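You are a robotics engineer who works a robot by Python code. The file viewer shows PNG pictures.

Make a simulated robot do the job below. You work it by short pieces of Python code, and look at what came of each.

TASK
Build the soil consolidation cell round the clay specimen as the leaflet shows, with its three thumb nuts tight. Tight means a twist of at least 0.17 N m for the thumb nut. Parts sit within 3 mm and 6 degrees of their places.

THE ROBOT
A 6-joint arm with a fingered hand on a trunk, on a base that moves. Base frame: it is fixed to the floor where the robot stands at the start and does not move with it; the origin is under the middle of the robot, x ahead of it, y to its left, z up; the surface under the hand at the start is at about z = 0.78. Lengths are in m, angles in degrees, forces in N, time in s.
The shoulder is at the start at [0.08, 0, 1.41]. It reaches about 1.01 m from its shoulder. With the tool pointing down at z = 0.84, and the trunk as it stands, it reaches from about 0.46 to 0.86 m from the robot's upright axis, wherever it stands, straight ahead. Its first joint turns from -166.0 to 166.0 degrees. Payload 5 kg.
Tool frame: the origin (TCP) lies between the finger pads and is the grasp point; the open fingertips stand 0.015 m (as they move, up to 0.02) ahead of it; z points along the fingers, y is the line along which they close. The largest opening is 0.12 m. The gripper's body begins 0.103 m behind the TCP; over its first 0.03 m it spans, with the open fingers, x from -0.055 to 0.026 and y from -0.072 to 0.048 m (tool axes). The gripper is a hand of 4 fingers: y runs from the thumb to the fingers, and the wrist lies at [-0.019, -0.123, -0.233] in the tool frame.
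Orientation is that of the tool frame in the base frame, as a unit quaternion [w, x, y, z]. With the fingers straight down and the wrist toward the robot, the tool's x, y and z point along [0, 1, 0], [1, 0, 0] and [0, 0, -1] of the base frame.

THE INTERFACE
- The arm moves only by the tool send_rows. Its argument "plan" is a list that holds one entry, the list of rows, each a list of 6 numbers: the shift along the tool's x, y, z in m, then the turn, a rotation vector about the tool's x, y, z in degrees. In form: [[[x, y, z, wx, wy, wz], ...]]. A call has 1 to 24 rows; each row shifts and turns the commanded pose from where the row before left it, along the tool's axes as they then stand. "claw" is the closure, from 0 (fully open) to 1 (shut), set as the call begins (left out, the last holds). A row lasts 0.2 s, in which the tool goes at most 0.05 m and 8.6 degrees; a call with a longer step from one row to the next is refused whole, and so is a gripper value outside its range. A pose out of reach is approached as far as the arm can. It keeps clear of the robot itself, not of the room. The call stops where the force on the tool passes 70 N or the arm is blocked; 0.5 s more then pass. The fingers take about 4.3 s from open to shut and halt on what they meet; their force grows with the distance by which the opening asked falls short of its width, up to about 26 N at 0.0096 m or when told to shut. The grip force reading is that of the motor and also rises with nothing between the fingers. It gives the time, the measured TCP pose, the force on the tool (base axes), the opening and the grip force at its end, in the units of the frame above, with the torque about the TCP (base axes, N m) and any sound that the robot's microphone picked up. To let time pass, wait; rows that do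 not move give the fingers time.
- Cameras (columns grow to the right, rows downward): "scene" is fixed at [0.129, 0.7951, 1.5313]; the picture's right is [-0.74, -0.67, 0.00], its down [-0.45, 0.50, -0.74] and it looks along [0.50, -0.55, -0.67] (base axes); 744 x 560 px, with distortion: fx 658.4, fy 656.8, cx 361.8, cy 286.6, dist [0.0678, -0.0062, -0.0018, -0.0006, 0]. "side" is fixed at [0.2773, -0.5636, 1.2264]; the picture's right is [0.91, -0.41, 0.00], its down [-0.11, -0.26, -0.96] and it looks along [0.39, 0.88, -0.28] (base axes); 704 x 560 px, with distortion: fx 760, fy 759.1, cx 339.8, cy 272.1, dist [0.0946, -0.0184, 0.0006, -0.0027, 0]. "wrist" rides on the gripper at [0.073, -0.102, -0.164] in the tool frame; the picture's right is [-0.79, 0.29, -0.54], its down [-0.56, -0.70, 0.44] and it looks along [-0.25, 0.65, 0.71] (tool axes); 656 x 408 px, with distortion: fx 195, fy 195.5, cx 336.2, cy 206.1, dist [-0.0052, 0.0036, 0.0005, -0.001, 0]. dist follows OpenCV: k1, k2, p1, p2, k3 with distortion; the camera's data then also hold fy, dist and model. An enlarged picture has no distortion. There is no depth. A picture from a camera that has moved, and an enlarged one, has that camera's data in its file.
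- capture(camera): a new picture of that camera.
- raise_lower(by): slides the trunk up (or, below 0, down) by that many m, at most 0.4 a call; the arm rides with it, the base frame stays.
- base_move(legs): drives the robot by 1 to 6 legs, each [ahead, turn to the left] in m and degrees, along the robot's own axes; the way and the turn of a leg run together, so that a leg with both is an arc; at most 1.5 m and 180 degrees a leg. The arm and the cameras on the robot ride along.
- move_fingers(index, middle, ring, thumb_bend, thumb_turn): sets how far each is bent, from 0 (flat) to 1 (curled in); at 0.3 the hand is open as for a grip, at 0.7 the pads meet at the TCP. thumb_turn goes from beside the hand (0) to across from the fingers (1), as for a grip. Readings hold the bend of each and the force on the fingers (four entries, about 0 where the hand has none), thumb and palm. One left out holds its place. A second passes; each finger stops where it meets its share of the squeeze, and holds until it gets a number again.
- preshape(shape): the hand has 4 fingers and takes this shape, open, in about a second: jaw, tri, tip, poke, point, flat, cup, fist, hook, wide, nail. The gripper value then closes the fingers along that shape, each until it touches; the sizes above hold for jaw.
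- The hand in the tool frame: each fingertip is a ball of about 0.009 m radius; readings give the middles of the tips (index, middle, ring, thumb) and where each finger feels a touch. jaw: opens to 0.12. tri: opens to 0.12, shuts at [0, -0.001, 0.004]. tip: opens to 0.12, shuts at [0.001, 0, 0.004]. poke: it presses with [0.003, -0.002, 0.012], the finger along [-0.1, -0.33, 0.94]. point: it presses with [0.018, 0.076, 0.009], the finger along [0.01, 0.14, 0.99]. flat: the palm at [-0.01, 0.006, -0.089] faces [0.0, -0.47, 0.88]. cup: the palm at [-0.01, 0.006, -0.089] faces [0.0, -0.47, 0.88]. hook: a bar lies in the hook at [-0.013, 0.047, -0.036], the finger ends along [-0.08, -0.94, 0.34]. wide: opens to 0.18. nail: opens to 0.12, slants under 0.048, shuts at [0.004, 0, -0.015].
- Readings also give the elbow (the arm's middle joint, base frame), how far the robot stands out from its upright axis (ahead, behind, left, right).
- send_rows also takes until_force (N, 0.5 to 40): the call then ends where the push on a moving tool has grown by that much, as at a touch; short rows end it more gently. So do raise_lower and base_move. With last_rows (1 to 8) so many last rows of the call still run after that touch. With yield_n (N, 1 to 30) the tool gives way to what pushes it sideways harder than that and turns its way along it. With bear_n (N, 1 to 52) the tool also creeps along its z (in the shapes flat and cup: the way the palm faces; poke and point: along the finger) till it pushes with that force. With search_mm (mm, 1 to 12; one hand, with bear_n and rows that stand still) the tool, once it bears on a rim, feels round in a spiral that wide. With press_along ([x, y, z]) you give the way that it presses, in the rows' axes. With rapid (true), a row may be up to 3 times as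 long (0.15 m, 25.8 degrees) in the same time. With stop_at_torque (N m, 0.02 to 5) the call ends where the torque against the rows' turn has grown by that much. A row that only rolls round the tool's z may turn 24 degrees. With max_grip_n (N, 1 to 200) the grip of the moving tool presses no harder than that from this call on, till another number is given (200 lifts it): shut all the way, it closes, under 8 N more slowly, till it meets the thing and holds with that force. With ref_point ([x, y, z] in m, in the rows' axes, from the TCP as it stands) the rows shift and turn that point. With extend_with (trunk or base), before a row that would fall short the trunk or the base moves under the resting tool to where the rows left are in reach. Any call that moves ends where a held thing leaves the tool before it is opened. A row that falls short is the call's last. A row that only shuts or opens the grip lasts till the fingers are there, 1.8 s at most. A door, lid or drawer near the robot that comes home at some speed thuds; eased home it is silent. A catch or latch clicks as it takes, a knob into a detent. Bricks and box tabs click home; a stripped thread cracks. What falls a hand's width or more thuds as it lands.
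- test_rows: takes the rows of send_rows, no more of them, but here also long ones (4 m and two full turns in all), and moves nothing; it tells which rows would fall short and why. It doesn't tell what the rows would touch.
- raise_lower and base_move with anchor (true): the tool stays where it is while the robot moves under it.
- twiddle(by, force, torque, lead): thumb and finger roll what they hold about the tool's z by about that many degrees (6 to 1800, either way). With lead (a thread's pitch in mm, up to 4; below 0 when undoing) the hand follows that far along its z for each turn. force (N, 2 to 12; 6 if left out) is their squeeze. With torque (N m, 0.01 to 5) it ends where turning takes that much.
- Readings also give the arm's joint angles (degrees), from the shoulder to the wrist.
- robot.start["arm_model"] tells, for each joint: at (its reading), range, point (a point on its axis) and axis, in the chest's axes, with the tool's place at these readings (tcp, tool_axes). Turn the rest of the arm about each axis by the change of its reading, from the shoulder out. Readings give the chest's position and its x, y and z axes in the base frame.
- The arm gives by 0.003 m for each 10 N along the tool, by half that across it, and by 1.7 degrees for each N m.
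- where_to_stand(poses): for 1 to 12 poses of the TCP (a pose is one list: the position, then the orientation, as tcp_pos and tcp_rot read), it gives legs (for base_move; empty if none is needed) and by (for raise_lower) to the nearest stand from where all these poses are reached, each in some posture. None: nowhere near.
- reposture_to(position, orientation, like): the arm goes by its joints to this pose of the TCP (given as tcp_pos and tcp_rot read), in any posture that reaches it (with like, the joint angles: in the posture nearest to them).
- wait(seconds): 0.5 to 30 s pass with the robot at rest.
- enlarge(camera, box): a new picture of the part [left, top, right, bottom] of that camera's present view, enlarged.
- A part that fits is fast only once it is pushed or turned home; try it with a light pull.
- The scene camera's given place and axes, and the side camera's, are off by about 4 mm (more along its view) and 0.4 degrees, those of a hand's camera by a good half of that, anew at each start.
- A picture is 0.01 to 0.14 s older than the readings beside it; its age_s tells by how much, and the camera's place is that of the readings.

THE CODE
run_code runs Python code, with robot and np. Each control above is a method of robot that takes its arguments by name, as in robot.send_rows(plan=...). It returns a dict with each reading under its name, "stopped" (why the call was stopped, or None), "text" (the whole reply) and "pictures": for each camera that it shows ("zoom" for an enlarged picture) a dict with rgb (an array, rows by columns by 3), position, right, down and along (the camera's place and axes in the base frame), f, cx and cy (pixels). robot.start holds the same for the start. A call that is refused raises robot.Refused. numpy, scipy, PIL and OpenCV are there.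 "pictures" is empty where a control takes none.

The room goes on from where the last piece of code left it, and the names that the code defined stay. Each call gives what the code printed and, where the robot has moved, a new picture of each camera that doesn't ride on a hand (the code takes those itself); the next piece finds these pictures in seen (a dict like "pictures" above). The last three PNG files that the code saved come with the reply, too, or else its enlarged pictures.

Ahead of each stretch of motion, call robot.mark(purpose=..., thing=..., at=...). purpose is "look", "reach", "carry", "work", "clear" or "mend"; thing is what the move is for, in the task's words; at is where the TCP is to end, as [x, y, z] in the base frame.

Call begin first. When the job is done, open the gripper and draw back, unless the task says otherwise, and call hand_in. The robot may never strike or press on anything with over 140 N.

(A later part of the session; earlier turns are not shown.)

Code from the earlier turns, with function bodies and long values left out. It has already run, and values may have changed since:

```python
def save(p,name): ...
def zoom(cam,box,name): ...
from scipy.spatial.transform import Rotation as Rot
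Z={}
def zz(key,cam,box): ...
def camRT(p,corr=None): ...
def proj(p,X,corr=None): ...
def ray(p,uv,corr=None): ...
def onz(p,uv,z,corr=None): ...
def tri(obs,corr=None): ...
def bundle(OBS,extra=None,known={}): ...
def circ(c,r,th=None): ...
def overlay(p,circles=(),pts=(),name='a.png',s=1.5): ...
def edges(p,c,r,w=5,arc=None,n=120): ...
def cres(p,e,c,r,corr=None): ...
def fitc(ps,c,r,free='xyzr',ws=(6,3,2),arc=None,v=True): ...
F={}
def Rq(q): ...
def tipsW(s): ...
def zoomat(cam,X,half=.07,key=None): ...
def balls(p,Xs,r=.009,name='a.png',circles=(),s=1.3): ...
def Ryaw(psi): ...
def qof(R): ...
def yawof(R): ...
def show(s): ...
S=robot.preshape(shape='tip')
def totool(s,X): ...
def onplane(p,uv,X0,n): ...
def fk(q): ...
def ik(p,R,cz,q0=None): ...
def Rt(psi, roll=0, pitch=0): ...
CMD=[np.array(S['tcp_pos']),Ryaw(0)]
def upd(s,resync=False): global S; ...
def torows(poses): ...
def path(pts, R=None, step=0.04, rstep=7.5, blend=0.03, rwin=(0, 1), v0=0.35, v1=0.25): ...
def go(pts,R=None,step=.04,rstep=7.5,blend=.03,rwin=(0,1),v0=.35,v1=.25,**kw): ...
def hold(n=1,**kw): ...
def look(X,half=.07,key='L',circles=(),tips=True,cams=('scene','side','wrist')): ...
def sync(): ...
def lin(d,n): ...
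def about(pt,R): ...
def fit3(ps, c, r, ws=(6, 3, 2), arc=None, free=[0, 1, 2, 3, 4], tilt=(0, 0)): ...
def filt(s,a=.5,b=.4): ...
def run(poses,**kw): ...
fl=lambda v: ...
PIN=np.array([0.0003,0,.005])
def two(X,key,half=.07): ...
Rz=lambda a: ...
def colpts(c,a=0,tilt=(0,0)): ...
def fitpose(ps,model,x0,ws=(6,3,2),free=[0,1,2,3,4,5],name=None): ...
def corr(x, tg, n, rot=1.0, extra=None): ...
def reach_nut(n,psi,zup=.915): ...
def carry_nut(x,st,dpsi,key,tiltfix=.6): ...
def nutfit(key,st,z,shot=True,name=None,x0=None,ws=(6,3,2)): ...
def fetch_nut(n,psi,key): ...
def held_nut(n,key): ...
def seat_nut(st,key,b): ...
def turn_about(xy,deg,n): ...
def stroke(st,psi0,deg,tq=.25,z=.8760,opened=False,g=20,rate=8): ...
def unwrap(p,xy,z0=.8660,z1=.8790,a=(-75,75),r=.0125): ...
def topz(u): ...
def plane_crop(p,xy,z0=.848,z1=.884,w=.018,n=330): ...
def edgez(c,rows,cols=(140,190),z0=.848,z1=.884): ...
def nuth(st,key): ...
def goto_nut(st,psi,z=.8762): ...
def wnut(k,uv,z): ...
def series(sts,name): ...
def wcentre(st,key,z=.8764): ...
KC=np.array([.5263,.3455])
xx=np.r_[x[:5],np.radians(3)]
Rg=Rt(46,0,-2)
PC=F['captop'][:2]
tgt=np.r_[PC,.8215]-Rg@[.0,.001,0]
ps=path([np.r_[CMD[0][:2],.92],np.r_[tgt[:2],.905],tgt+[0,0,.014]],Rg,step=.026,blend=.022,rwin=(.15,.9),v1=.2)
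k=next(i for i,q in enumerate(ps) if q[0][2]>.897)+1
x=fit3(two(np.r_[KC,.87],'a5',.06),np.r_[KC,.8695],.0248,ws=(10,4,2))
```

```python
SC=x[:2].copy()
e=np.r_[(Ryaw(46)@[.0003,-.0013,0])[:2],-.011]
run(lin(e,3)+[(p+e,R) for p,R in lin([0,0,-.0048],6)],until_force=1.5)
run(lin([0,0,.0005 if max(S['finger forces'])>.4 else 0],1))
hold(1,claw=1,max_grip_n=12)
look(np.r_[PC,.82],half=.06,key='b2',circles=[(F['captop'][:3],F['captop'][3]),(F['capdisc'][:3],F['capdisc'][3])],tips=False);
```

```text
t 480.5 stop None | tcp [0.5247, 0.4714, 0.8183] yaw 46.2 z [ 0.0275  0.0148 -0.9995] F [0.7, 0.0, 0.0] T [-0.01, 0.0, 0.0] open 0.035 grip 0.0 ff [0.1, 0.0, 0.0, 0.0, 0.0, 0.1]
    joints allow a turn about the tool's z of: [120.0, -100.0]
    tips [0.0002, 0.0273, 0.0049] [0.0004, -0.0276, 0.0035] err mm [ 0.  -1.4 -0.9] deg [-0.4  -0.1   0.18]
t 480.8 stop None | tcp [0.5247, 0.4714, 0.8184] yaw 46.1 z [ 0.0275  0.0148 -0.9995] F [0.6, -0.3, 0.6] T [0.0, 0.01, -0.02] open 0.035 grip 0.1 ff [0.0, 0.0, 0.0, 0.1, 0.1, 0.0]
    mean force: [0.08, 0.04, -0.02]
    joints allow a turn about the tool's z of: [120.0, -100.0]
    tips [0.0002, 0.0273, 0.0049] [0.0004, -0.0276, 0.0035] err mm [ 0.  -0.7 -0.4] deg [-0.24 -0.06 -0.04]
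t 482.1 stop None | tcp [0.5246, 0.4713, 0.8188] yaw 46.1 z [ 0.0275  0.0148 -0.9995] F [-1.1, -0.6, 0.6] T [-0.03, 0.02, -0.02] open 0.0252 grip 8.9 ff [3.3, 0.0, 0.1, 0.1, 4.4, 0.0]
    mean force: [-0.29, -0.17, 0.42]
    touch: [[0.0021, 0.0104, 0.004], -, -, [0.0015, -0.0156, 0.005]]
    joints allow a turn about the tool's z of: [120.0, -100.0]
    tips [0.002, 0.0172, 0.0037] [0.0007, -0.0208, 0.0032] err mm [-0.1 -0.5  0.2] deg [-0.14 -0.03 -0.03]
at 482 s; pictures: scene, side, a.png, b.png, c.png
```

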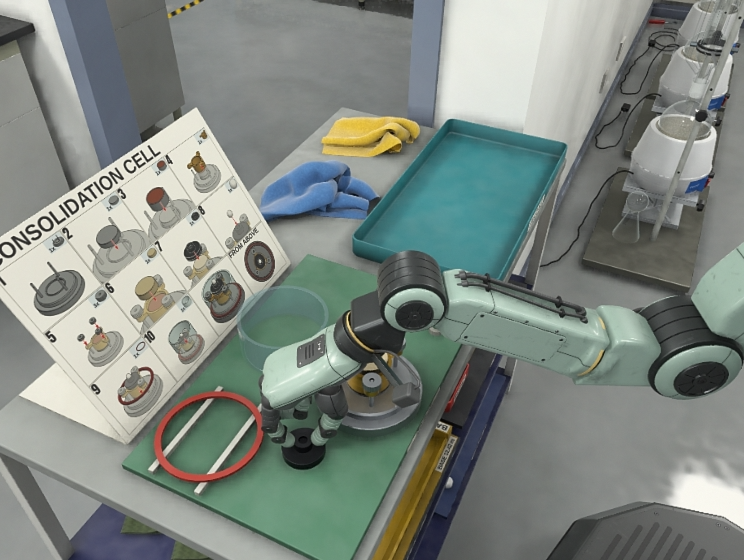

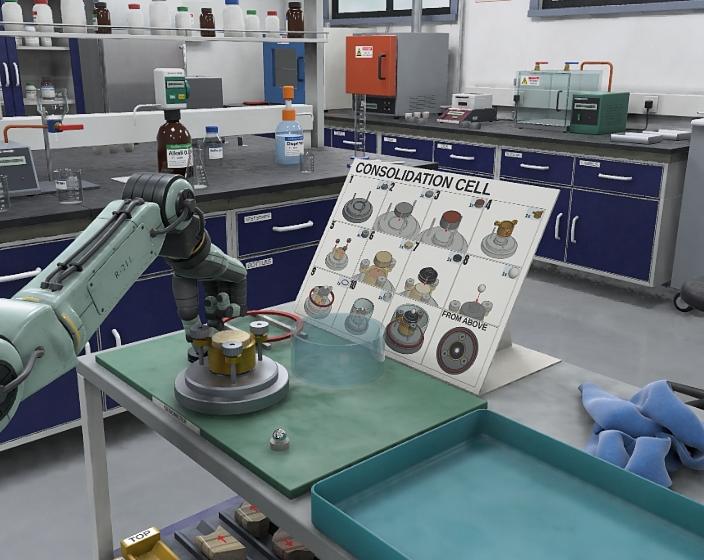

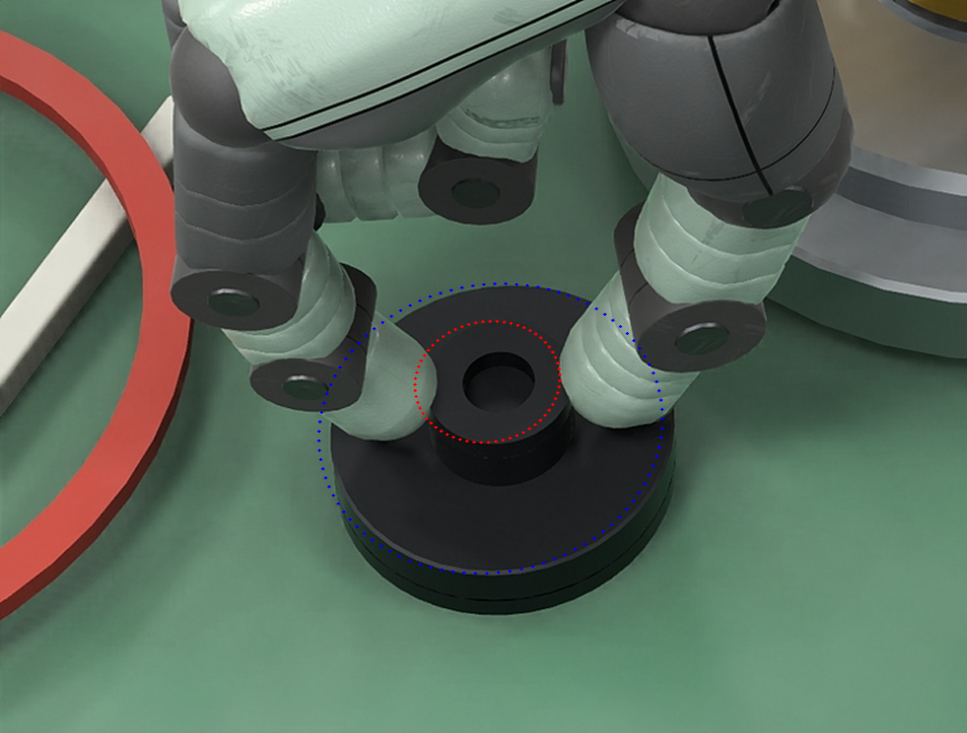

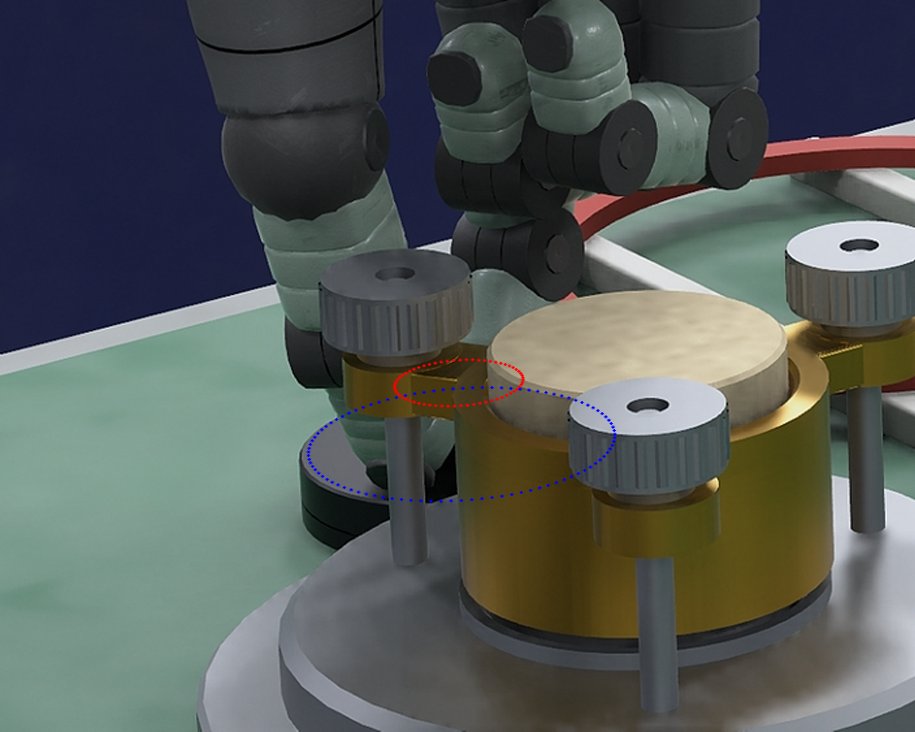

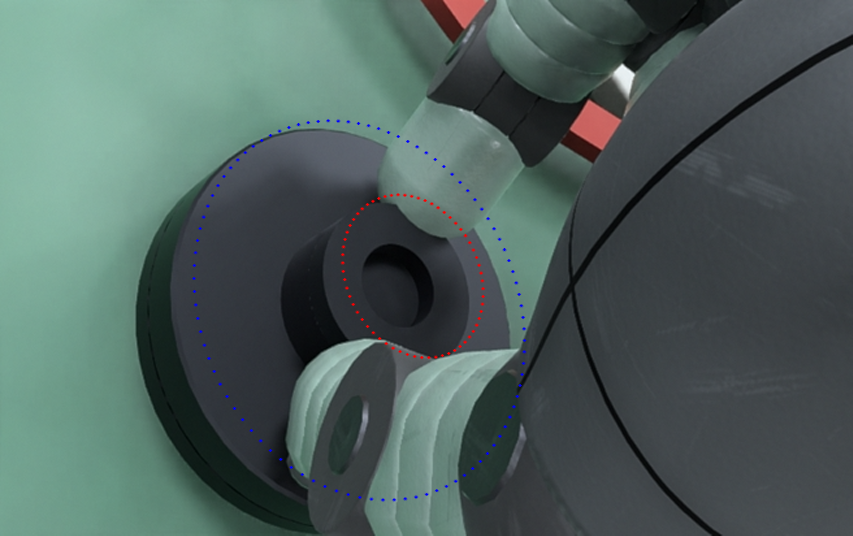

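```python
hold(3)
MP=[([0,0,0],.0119,None),([0,0,0],.0059,None),([0,0,-.0122],.0285,None),([0,0,-.0237],.0285,(-80,80))]
x=fitpose(two(np.r_[PC,.82],'b3',.06),MP,np.r_[PC+[-.0015,-.0012],.8167,0,0,0],ws=(8,4,2))
end=CMD[0]+np.r_[SC,.9025]-x[:3]
robot.mark(purpose='carry',thing='loading cap',at=fl(end-[0,0,.011]))
if min(S['finger forces'][0],S['finger forces'][4])>5:
    run(lin([0,0,.006],2))
    x1=fitpose(two(np.r_[PC,.82],'b4',.06),MP,x+[0,0,.0055,0,0,0],ws=(10,4,2),name=1)
```

```text
t 482.9 stop None | tcp [0.5253, 0.4719, 0.8191] yaw 46.1 z [ 0.0249  0.0137 -0.9996] F [0.2, -0.7, 2.5] T [0.01, 0.03, -0.02] open 0.0207 grip 12.1 ff [9.6, 0.0, 0.1, 0.0, 10.9, 0.1]
    mean force: [-0.54, -0.42, 1.34]
    touch: [[0.0026, 0.0098, 0.0044], -, -, [0.0003, -0.0134, 0.0039]]
    joints allow a turn about the tool's z of: [120.0, -100.0]
    tips [0.002, 0.0172, 0.0037] [-0.0005, -0.0196, 0.0038] err mm [0.7 0.4 0.4] deg [-0.15  0.13 -0.02]
pose [0.5249 0.4728 0.8166] rot [  0.48   0.   -18.01] n 396 inl 0.84
t 483.8 stop None | tcp [0.5256, 0.4708, 0.8271] yaw 46.2 z [ 0.026   0.0219 -0.9994] F [-0.7, -1.3, 4.2] T [-0.04, 0.03, 0.01] open 0.0159 grip 12.0 ff [3.0, 0.0, 0.0, 0.0, 9.3, 0.0]
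    touch: [[-0.0005, 0.0091, 0.0122], -, -, [0.0008, -0.0131, 0.0115]]
    joints allow a turn about the tool's z of: [120.0, -110.0]
    tips [0.0026, 0.0086, 0.0036] [0.001, -0.0116, 0.0021] err mm [ 0.6 -0.9  2.2] deg [0.38 0.01 0.15]
pose [0.5235 0.4722 0.8211] rot [ -57.94  -79.11 1836.57] n 241 inl 0.74
at 484 s; pictures: scene, side, a.png, b.png
```

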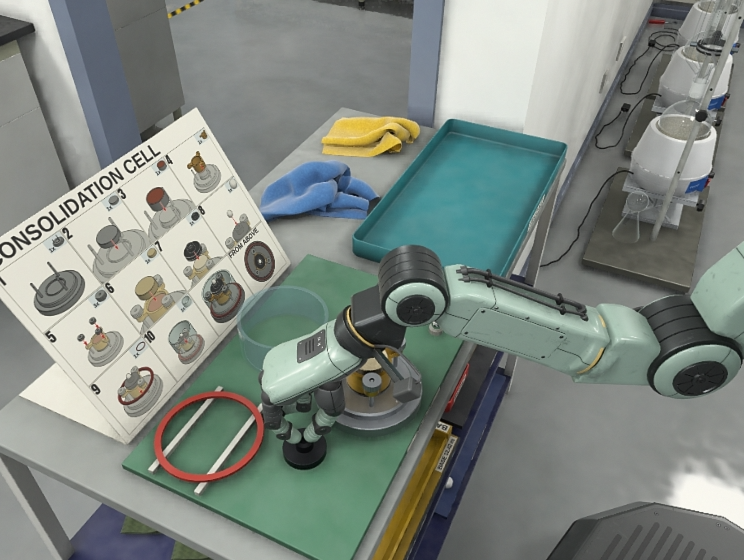

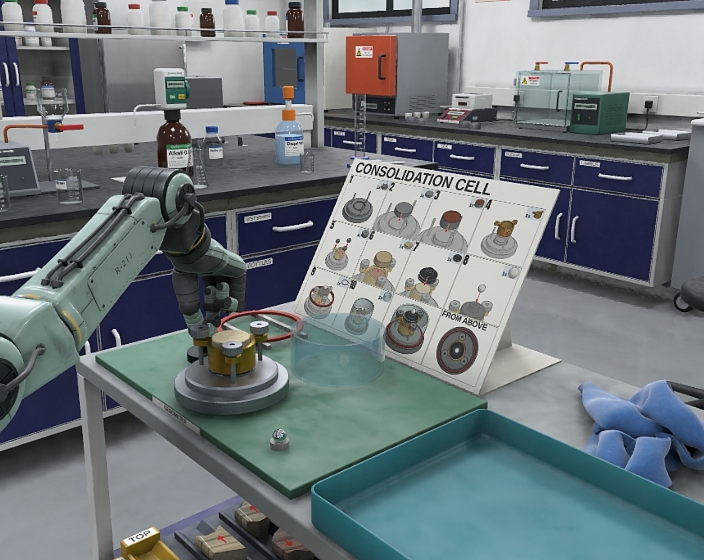

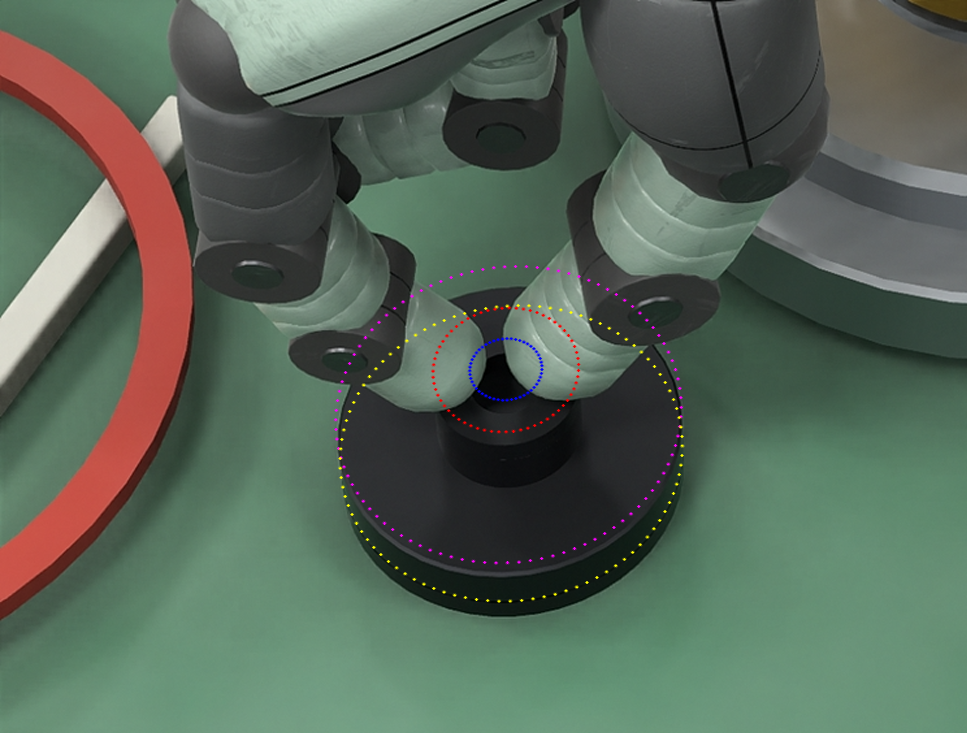

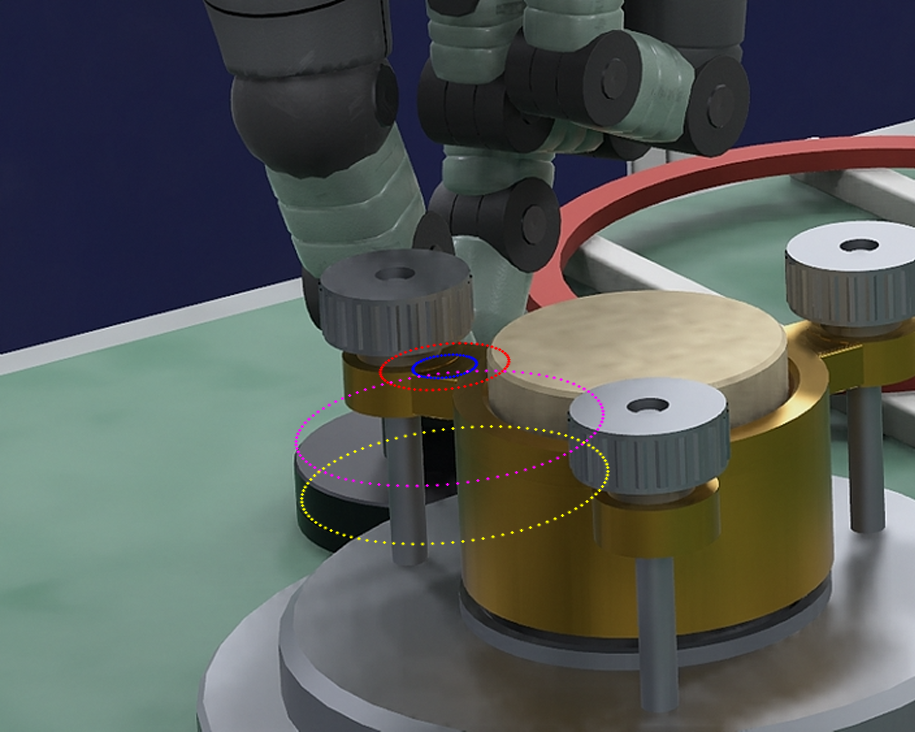

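```python
robot.mark(purpose='mend',thing='loading cap',at=fl([.524,.472,.808]))
run(lin([0,0,.003],1)*2,claw=.44)
hold(1)
ps=two(np.r_[PC,.81],'b5',.06)
x=fitpose(ps[:1],MP,np.r_[.524,.472,.8167,0,0,0],ws=(10,4,2),free=[0,1],name=1);PC=x[:2].copy()
```

```text
t 484.7 stop None | tcp [0.5252, 0.4713, 0.8273] yaw 46.2 z [ 0.0279  0.0211 -0.9994] F [0.8, 0.1, 0.3] T [0.04, -0.01, -0.03] open 0.0635 grip 0.1 ff [0.1, 0.0, 0.0, 0.0, 0.1, 0.0]
    joints allow a turn about the tool's z of: [120.0, -110.0]
    tips [0.0, 0.0418, 0.0043] [0.0, -0.0441, 0.003] err mm [-0.1  0.  -1.7] deg [ 0.18 -0.1   0.09]
t 485.0 stop None | tcp [0.5253, 0.4713, 0.8274] yaw 46.2 z [ 0.0279  0.0211 -0.9994] F [0.0, -0.4, 0.7] T [0.01, 0.0, 0.01] open 0.0671 grip 0.0 ff [0.0, 0.1, 0.0, 0.0, 0.0, 0.0]
    mean force: [-0.18, -0.09, -0.4]
    joints allow a turn about the tool's z of: [120.0, -110.0]
    tips [0.0004, 0.0434, 0.0058] [0.0, -0.0441, 0.003] err mm [ 0.1  0.  -0.7] deg [ 0.11 -0.06  0.05]
pose [0.5238 0.4722 0.8167] rot [0. 0. 0.] n 333 inl 0.92
at 485 s; pictures: scene, side, a.png
```

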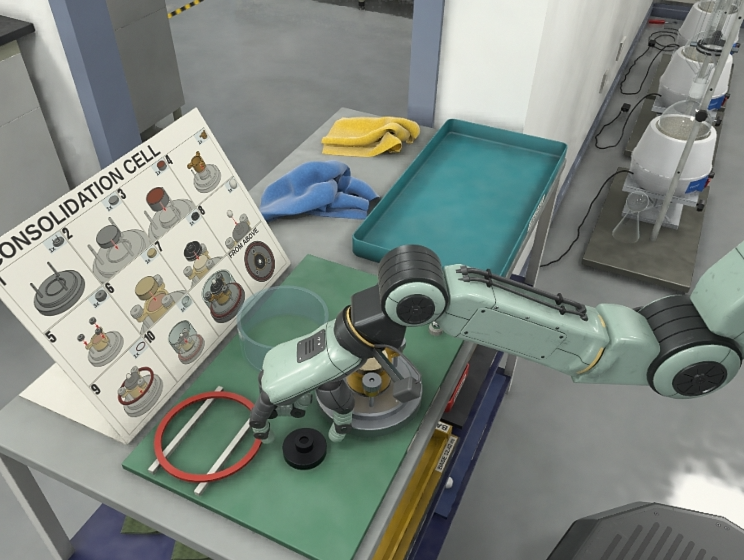

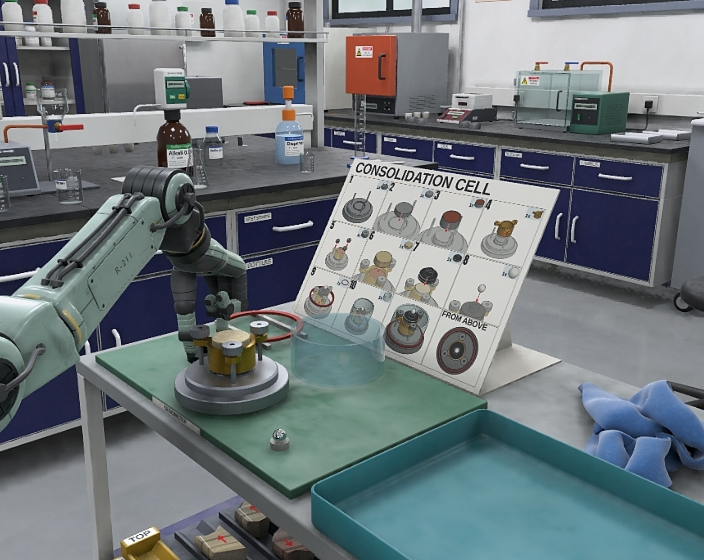

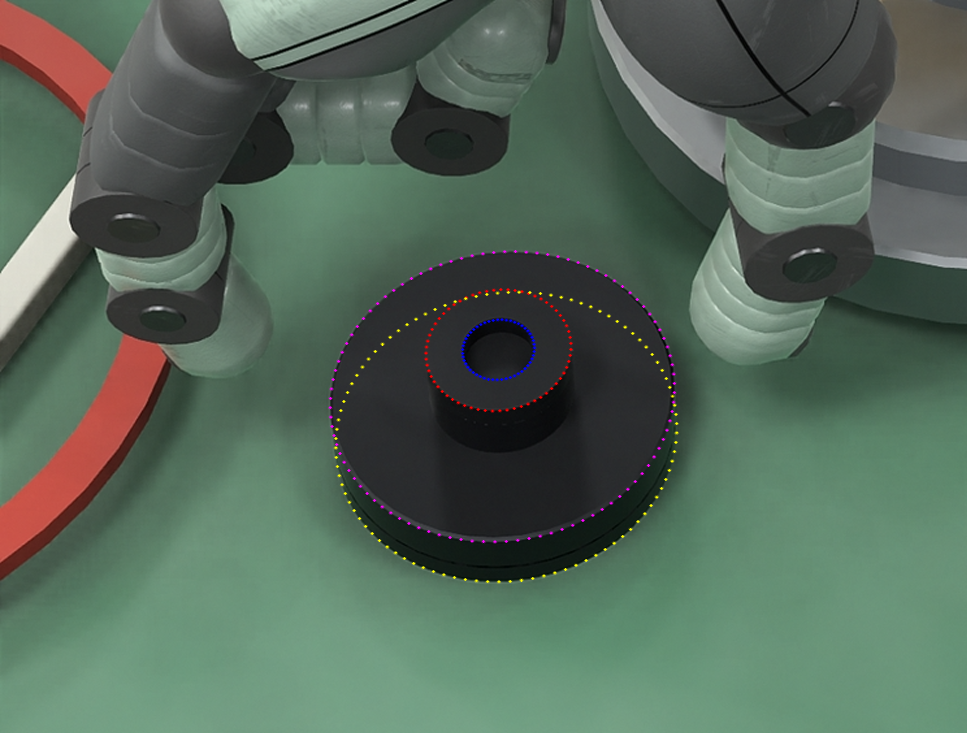

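```python
Rg=Rt(44,5,-.8)
tgt=np.r_[PC,.8055]+Ryaw(44)@[.0025,-.0018,0]-Rg@PIN
go([np.r_[tgt[:2],.824],tgt],Rg,step=.006,blend=.003,rwin=(0,.5),v0=.8,v1=.4)
run(lin([0,0,-.0064],8),until_force=2.5)
look(np.r_[PC,.81],half=.06,key='b6',circles=[(np.r_[PC,.8045],.0285)]);
```

```text
t 486.3 stop None | tcp [0.5197, 0.4737, 0.8112] yaw 43.9 z [ 0.0731 -0.0528 -0.9959] F [-0.4, -1.0, 0.4] T [0.02, -0.01, -0.01] open 0.0671 grip 0.1 ff [0.0, 0.0, 0.0, 0.0, 0.1, 0.0]
    joints allow a turn about the tool's z of: [110.0, -110.0]
    tips [0.0004, 0.0434, 0.0058] [0.0, -0.0441, 0.003] err mm [-0.9  0.9  0.7] deg [ 0.02 -0.15 -0.13]
t 488.1 stop stopped in row 7: the force on the tool changed by as much as was asked; the commanded pose now lies on the row's line, as far along as the tool got | tcp [0.5191, 0.4734, 0.8079] yaw 43.9 z [ 0.0694 -0.0513 -0.9963] F [-0.3, -0.8, 0.8] T [-0.04, 0.02, 0.01] open 0.0673 grip 0.1 ff [0.1, 0.0, 0.0, 0.0, 0.8, 0.0]
    touch: [-, -, -, [0.0051, -0.0487, 0.0153]]
    joints allow a turn about the tool's z of: [110.0, -110.0]
    stopped in row 7: the force on the tool changed by as much as was asked; the commanded pose now lies on the row's line, as far along as the tool got
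    tips [0.0004, 0.0434, 0.0058] [0.0, -0.0441, 0.003] err mm [0. 0. 0.] deg [ 0.1   0.12 -0.08]
at 488 s; pictures: scene, side, a.png, b.png, c.png
```

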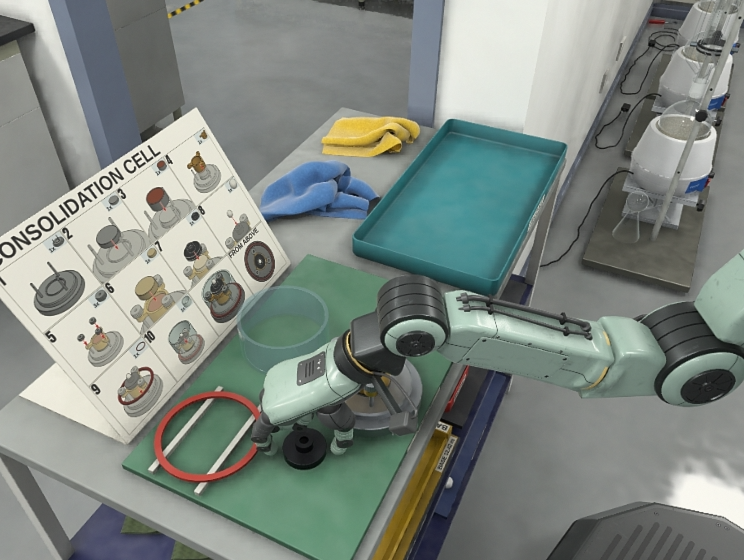

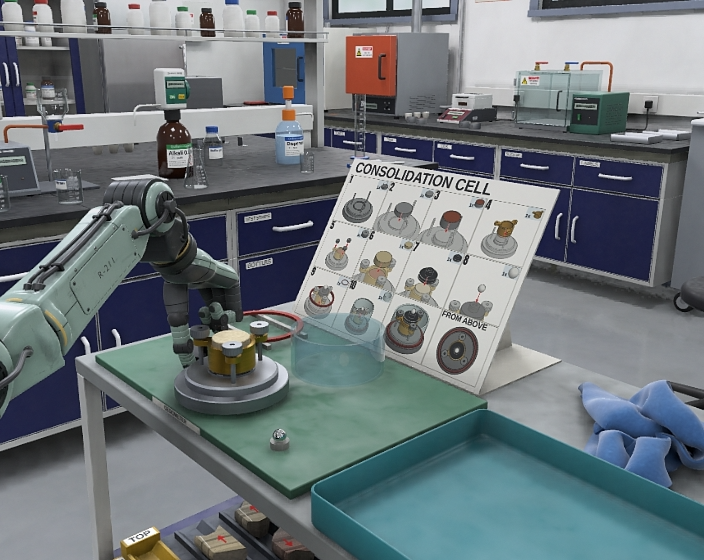

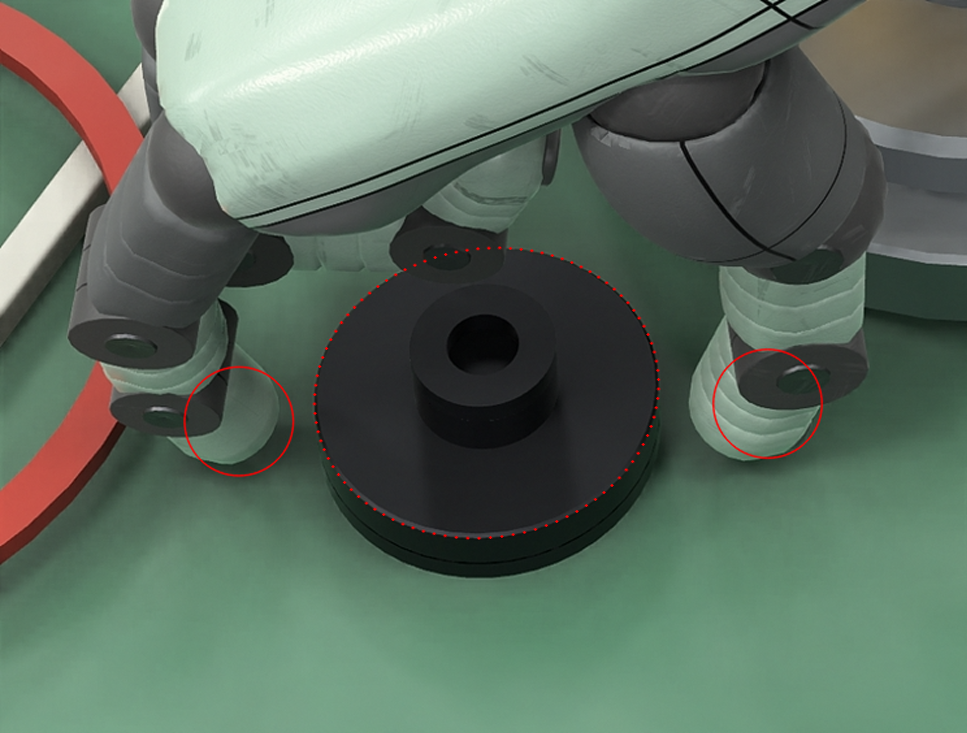

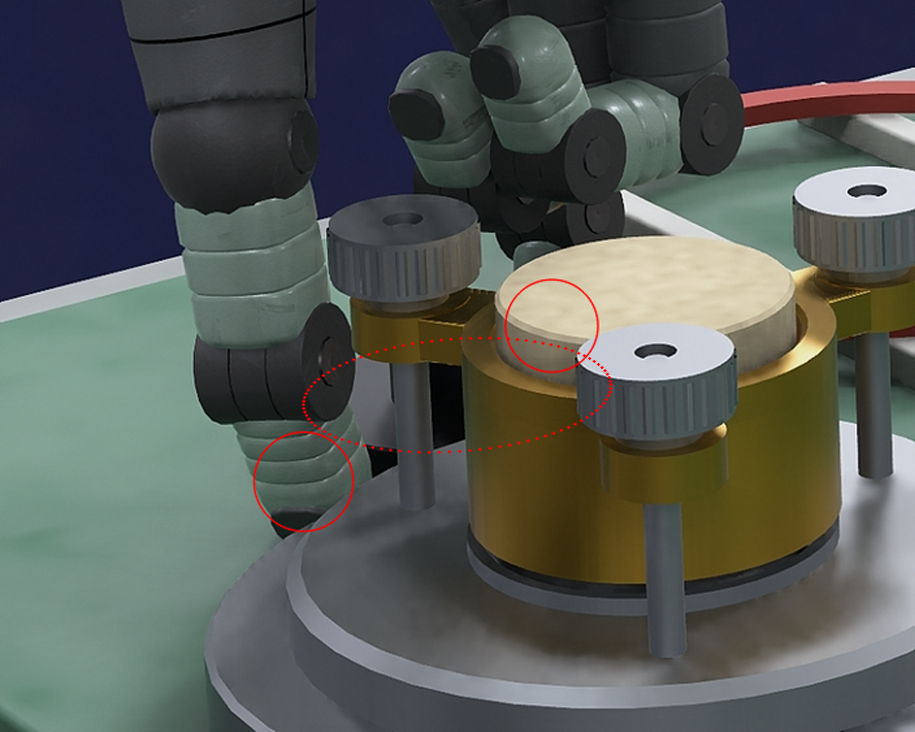

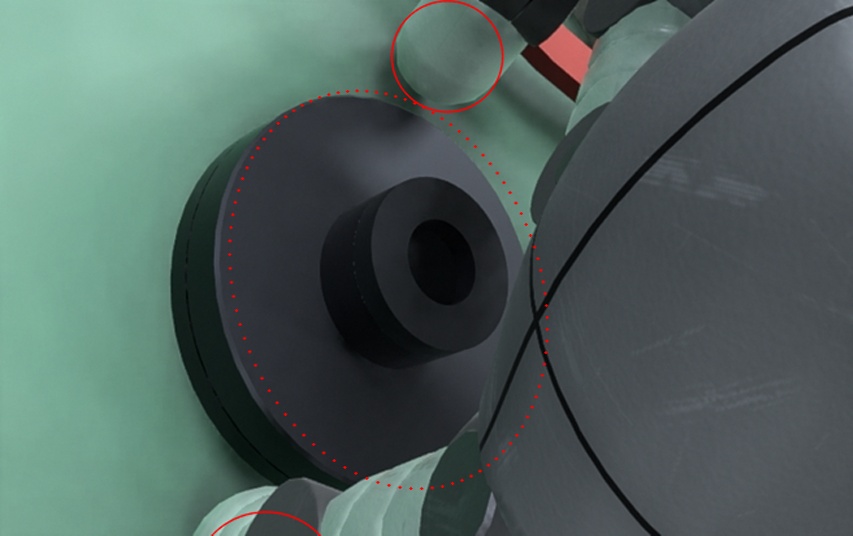

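```python
Rn=CMD[1]@Rot.from_euler('X',.7,degrees=True).as_matrix()
q=about(tipsW(S)[3],Rn);run([q])
hold(1,claw=1,max_grip_n=16)
if S['gripper_force']<15: hold(3)
FR=[0,1,2,3,4]
x=fitpose(two(np.r_[PC,.82],'b3',.06),MP,np.r_[PC,.8167,0,0,0],ws=(8,4,2),free=FR);print(totool(S,x[:3]))
if min(S['finger forces'][0],S['finger forces'][4])>5:
    run(lin([0,0,.006],3))
    x1=fitpose(two(np.r_[PC,.82],'b4',.06),MP,x+[0,0,.005,0,0,0],ws=(10,4,2),name=1,free=FR)
```

```text
t 488.6 stop None | tcp [0.5191, 0.4735, 0.8076] yaw 43.9 z [ 0.0663 -0.0586 -0.9961] F [0.0, -1.2, -0.5] T [-0.01, -0.02, 0.01] open 0.0666 grip 0.1 ff [0.0, 0.0, 0.1, 0.0, 0.0, 0.0]
    joints allow a turn about the tool's z of: [110.0, -100.0]
    tips [0.0004, 0.0434, 0.0058] [0.0, -0.0441, 0.003] err mm [-0.1  0.1  0.2] deg [ 0.12 -0.25 -0.01]
t 490.1 stop None | tcp [0.5191, 0.4737, 0.8078] yaw 43.9 z [ 0.0663 -0.0586 -0.9961] F [1.6, 0.6, 1.3] T [-0.02, 0.05, 0.01] open 0.0497 grip 16.1 ff [15.8, 0.1, 0.0, 0.0, 16.6, 0.1]
    mean force: [-0.11, 0.28, 0.83]
    touch: [[0.001, 0.0274, 0.0053], -, -, [-0.0009, -0.0295, 0.0051]]
    joints allow a turn about the tool's z of: [110.0, -100.0]
    tips [-0.0002, 0.0329, 0.0054] [-0.0006, -0.0357, 0.003] err mm [-0.   0.3  0.3] deg [ 0.07 -0.15 -0.  ]
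pose [0.5235 0.472  0.8175] rot [ 0.47 -0.06  0.  ] n 393 inl 0.82
[-0.0051  0.0021 -0.0093]
t 491.0 stop None | tcp [0.5191, 0.4735, 0.8118] yaw 43.9 z [ 0.0663 -0.0586 -0.9961] F [0.0, 0.2, -1.2] T [-0.03, -0.01, 0.0] open 0.0492 grip 16.1 ff [15.6, 0.0, 0.0, 0.0, 14.9, 0.0]
    touch: [[-0.0004, 0.0268, 0.0046], -, -, [-0.0016, -0.0286, 0.0041]]
    joints allow a turn about the tool's z of: [110.0, -100.0]
    tips [-0.0002, 0.0329, 0.0054] [-0.0006, -0.0357, 0.003] err mm [-0.  -0.1 -1.8] deg [ 0.04 -0.09 -0.  ]
pose [0.5234 0.4716 0.8216] rot [1.02 0.05 0.  ] n 421 inl 0.84
at 491 s; pictures: scene, side, a.png, b.png
```

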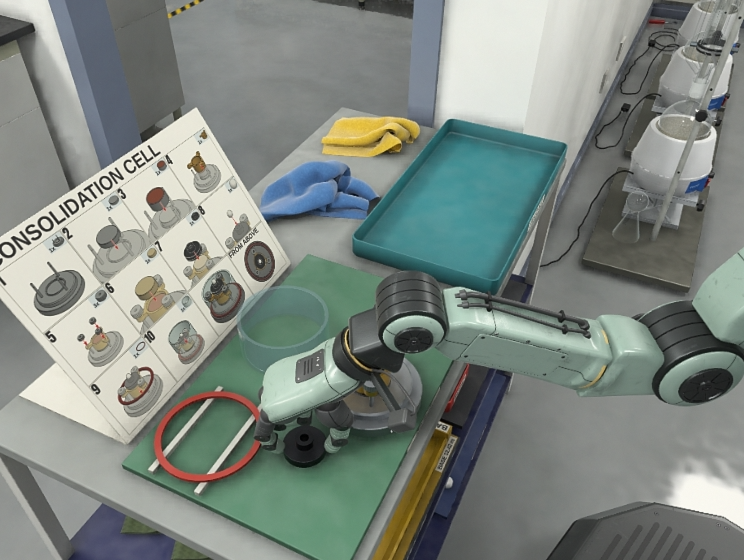

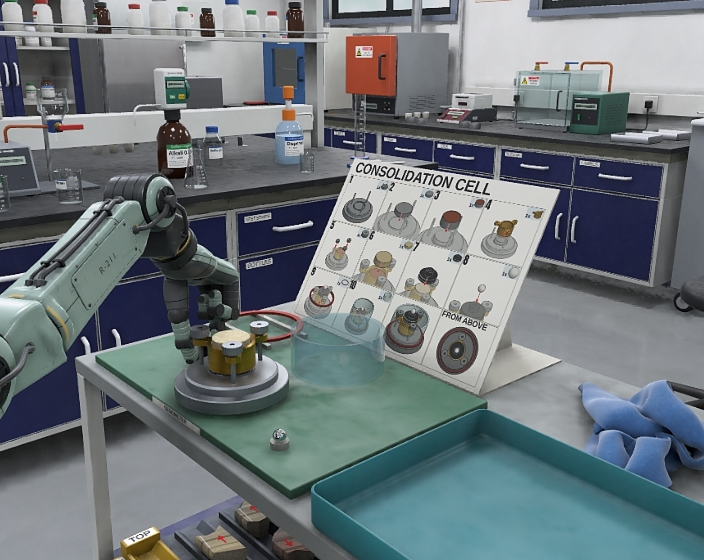

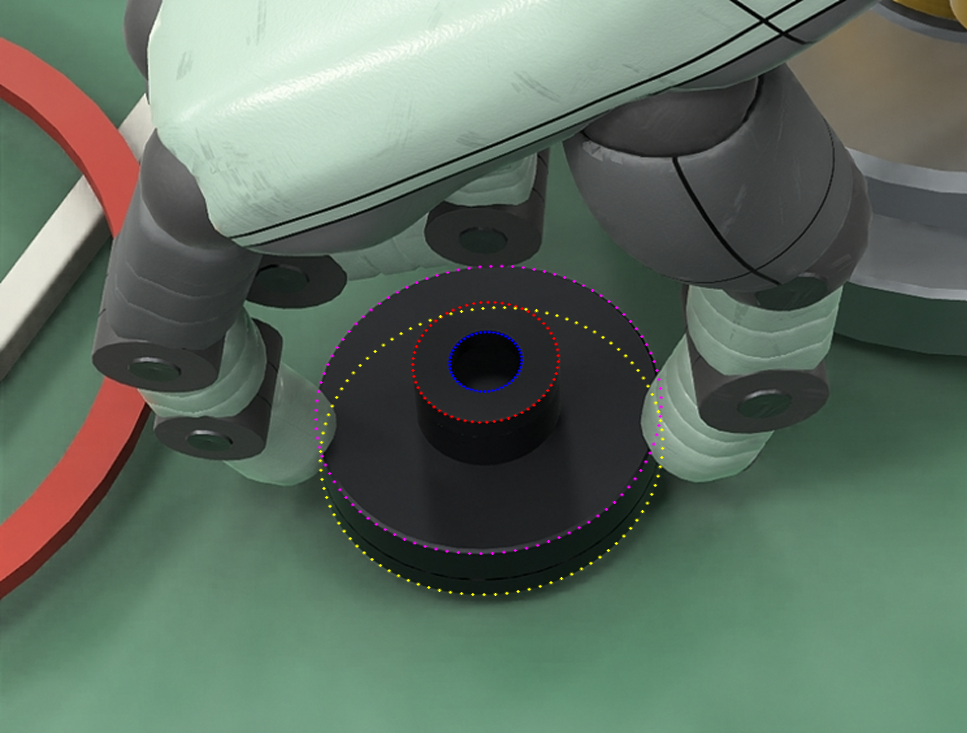

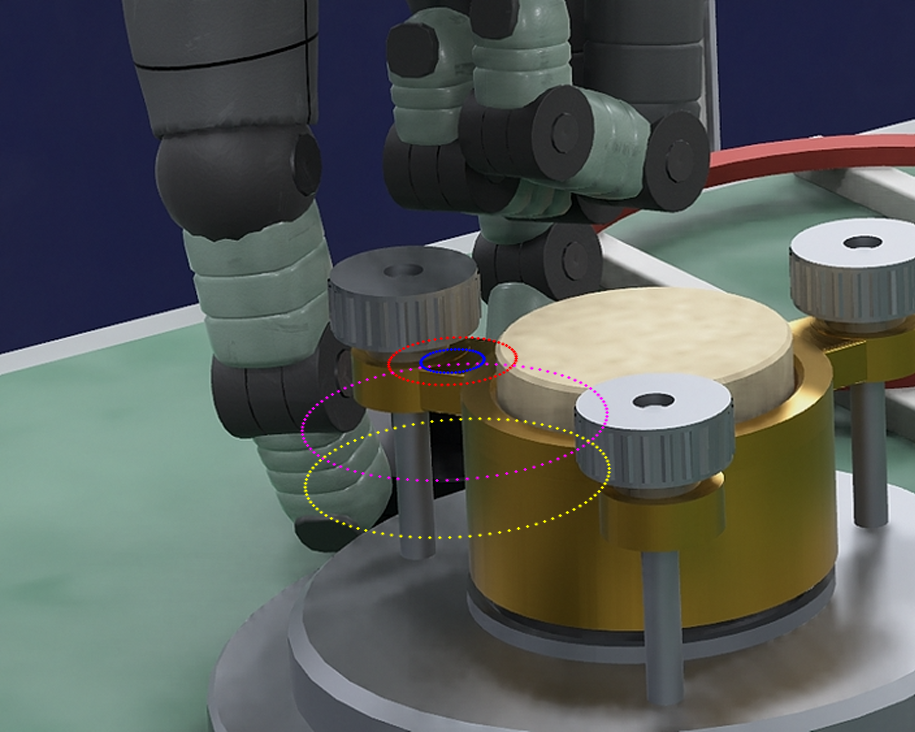

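```python
end=CMD[0]+np.r_[SC,.9035]-x1[:3]
robot.mark(purpose='carry',thing='loading cap',at=fl(end-[0,0,.012]))
go([np.r_[CMD[0][:2],.918],np.r_[end[:2],.918],end],step=.022,blend=.02,v0=.25,v1=.2)
look(np.r_[SC,.885],half=.06,key='b7',circles=[(np.r_[SC,.9035],.0119),(np.r_[SC,.8913],.0285)],tips=False);
x=fitpose(['b7scene','b7side'],MP,np.r_[SC,.9035,0,0,0],ws=(12,6,3,2),free=FR)
```

```text
t 494.1 stop None | tcp [0.5207, 0.348, 0.8955] yaw 44.0 z [ 0.0577 -0.0635 -0.9963] F [-0.3, 0.2, -0.6] T [0.03, 0.01, -0.01] open 0.0495 grip 16.4 ff [15.4, 0.1, 0.0, 0.0, 14.9, 0.1]
    touch: [[0.0001, 0.0271, 0.0051], -, -, [-0.0017, -0.0285, 0.0044]]
    joints allow a turn about the tool's z of: [80.0, -70.0]
    tips [-0.0002, 0.0329, 0.0054] [-0.0006, -0.0357, 0.003] err mm [-0.5  1.   0.9] deg [-0.26  0.45  0.12]
pose [0.5251 0.3443 0.9048] rot [1.21 0.12 0.  ] n 574 inl 0.79
at 494 s; pictures: scene, side, a.png, b.png, c.png
```

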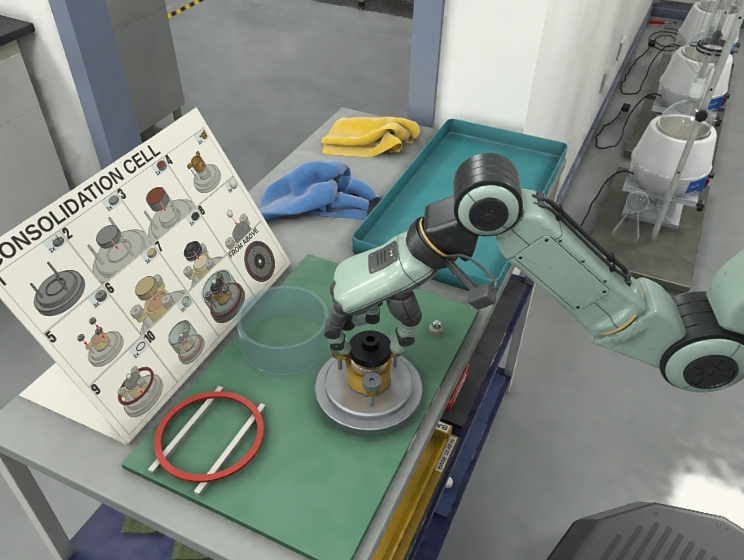

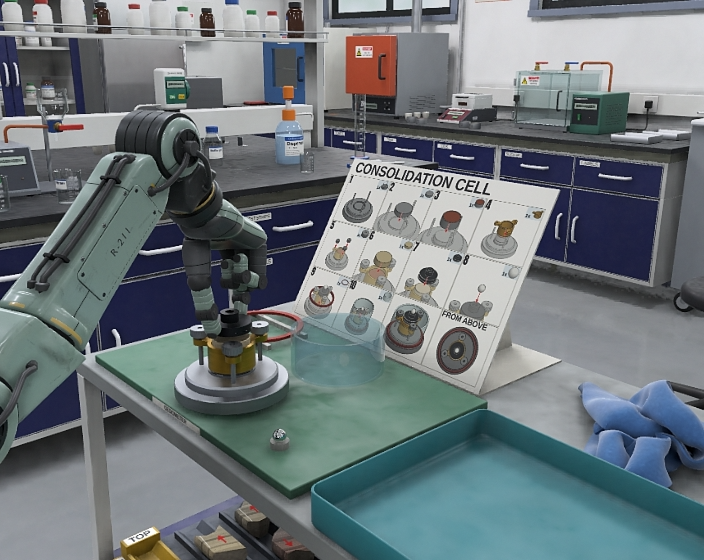

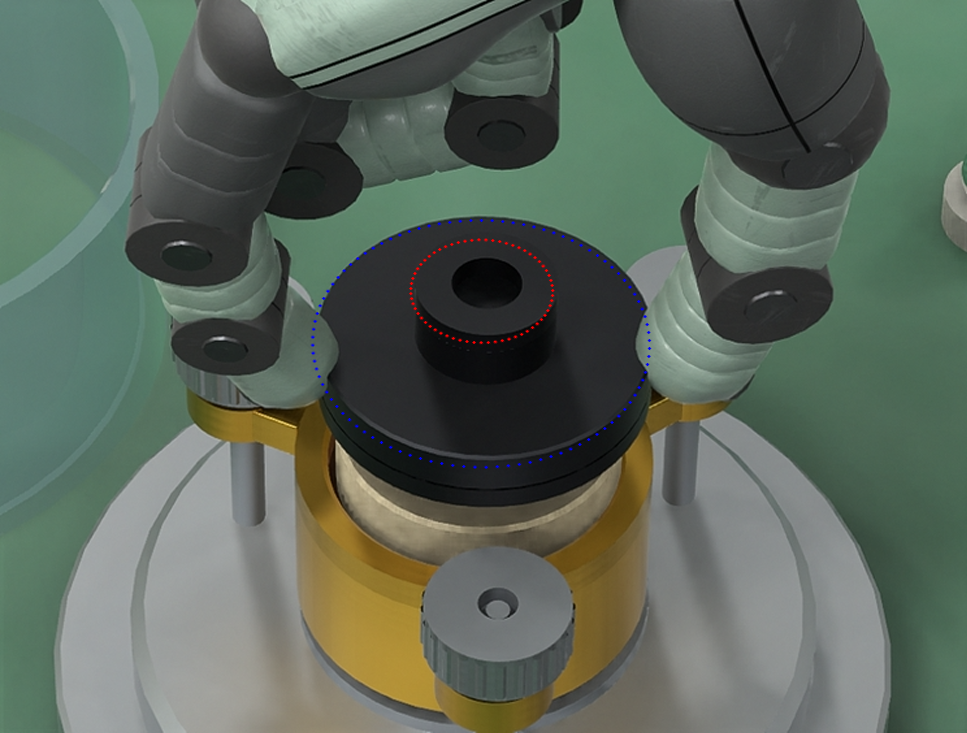

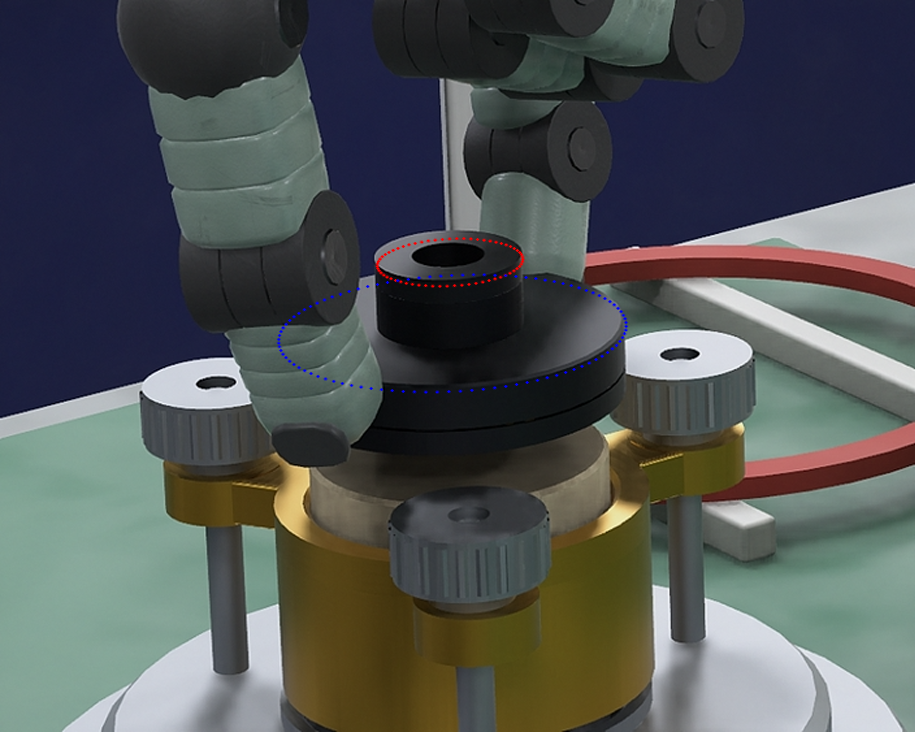

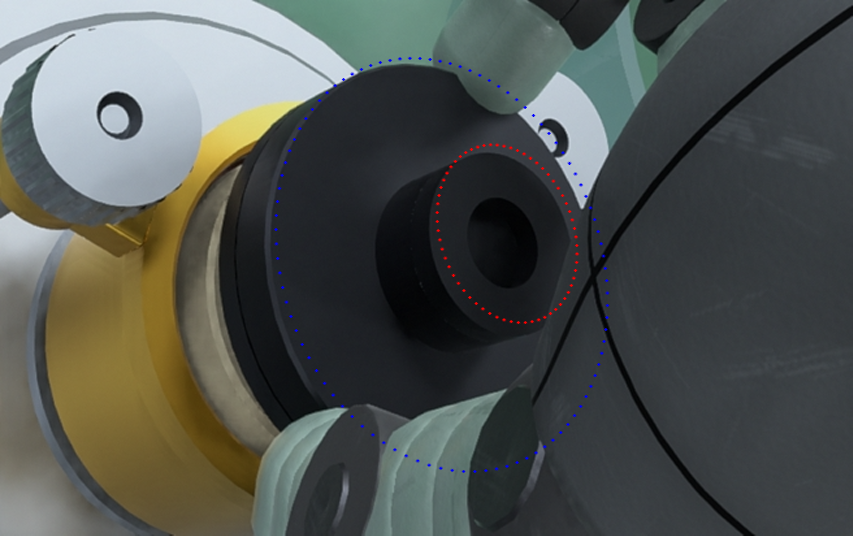

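```python
TG=np.array([.5257,.3452])
run(corr(x,np.r_[TG,.8962],3,rot=.7))
def capfit(z,name=None): return fitpose(two(np.r_[SC,.88],'b8',.06),MP,np.r_[TG,z,0,0,0],ws=(12,6,3,2),free=FR,name=name)
x=capfit(.8962,1)
for i in range(2):
    if np.linalg.norm(TG-x[:2])>.0008:
        run(lin(np.r_[(TG-x[:2])*.8,min(0,.8957-x[2])],2));x=capfit(.8957,1)
if np.linalg.norm(TG-x[:2])<=.0009:
    e=np.r_[(TG-x[:2])*.7,-.0005]
    run(lin(e,1)+[(p+e,R) for p,R in lin([0,0,.8885-x[2]],8)],until_force=3)
    x=capfit(.891,1)
```

```text
t 495.1 stop None | tcp [0.5233, 0.3482, 0.8859] yaw 44.1 z [ 0.0661 -0.0692 -0.9954] F [-0.8, 0.7, -0.5] T [0.02, 0.04, 0.03] open 0.0497 grip 16.0 ff [15.2, 0.0, 0.0, 0.0, 14.6, 0.1]
    touch: [[0.0006, 0.0272, 0.0053], -, -, [0.0002, -0.0298, 0.0051]]
    joints allow a turn about the tool's z of: [80.0, -70.0]
    tips [0.0002, 0.0323, 0.0053] [0.0008, -0.0358, 0.0046] err mm [ 1.7 -0.1 -0.5] deg [ 0.36 -0.13  0.08]
pose [0.5262 0.345  0.8955] rot [1.16 0.04 0.  ] n 570 inl 0.77
t 497.5 stop stopped in row 9: the force on the tool changed by as much as was asked; the commanded pose now lies on the row's line, as far along as the tool got | tcp [0.5216, 0.3473, 0.8808] yaw 44.1 z [ 0.0612 -0.0758 -0.9952] F [0.7, 0.8, 1.1] T [-0.03, 0.0, -0.01] open 0.0497 grip 16.2 ff [15.8, 0.0, 0.1, 0.0, 15.3, 0.0]
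    touch: [[0.0001, 0.0269, 0.0047], -, -, [-0.0009, -0.03, 0.0044]]
    joints allow a turn about the tool's z of: [80.0, -70.0]
    stopped in row 9: the force on the tool changed by as much as was asked; the commanded pose now lies on the row's line, as far along as the tool got
    tips [0.0002, 0.0323, 0.0053] [0.0008, -0.0358, 0.0046] err mm [0. 0. 0.] deg [-0.17  0.21  0.13]
pose [0.5256 0.3451 0.8902] rot [0.49 0.13 0.  ] n 536 inl 0.74
at 498 s; pictures: scene, side, a.png, b.png
```

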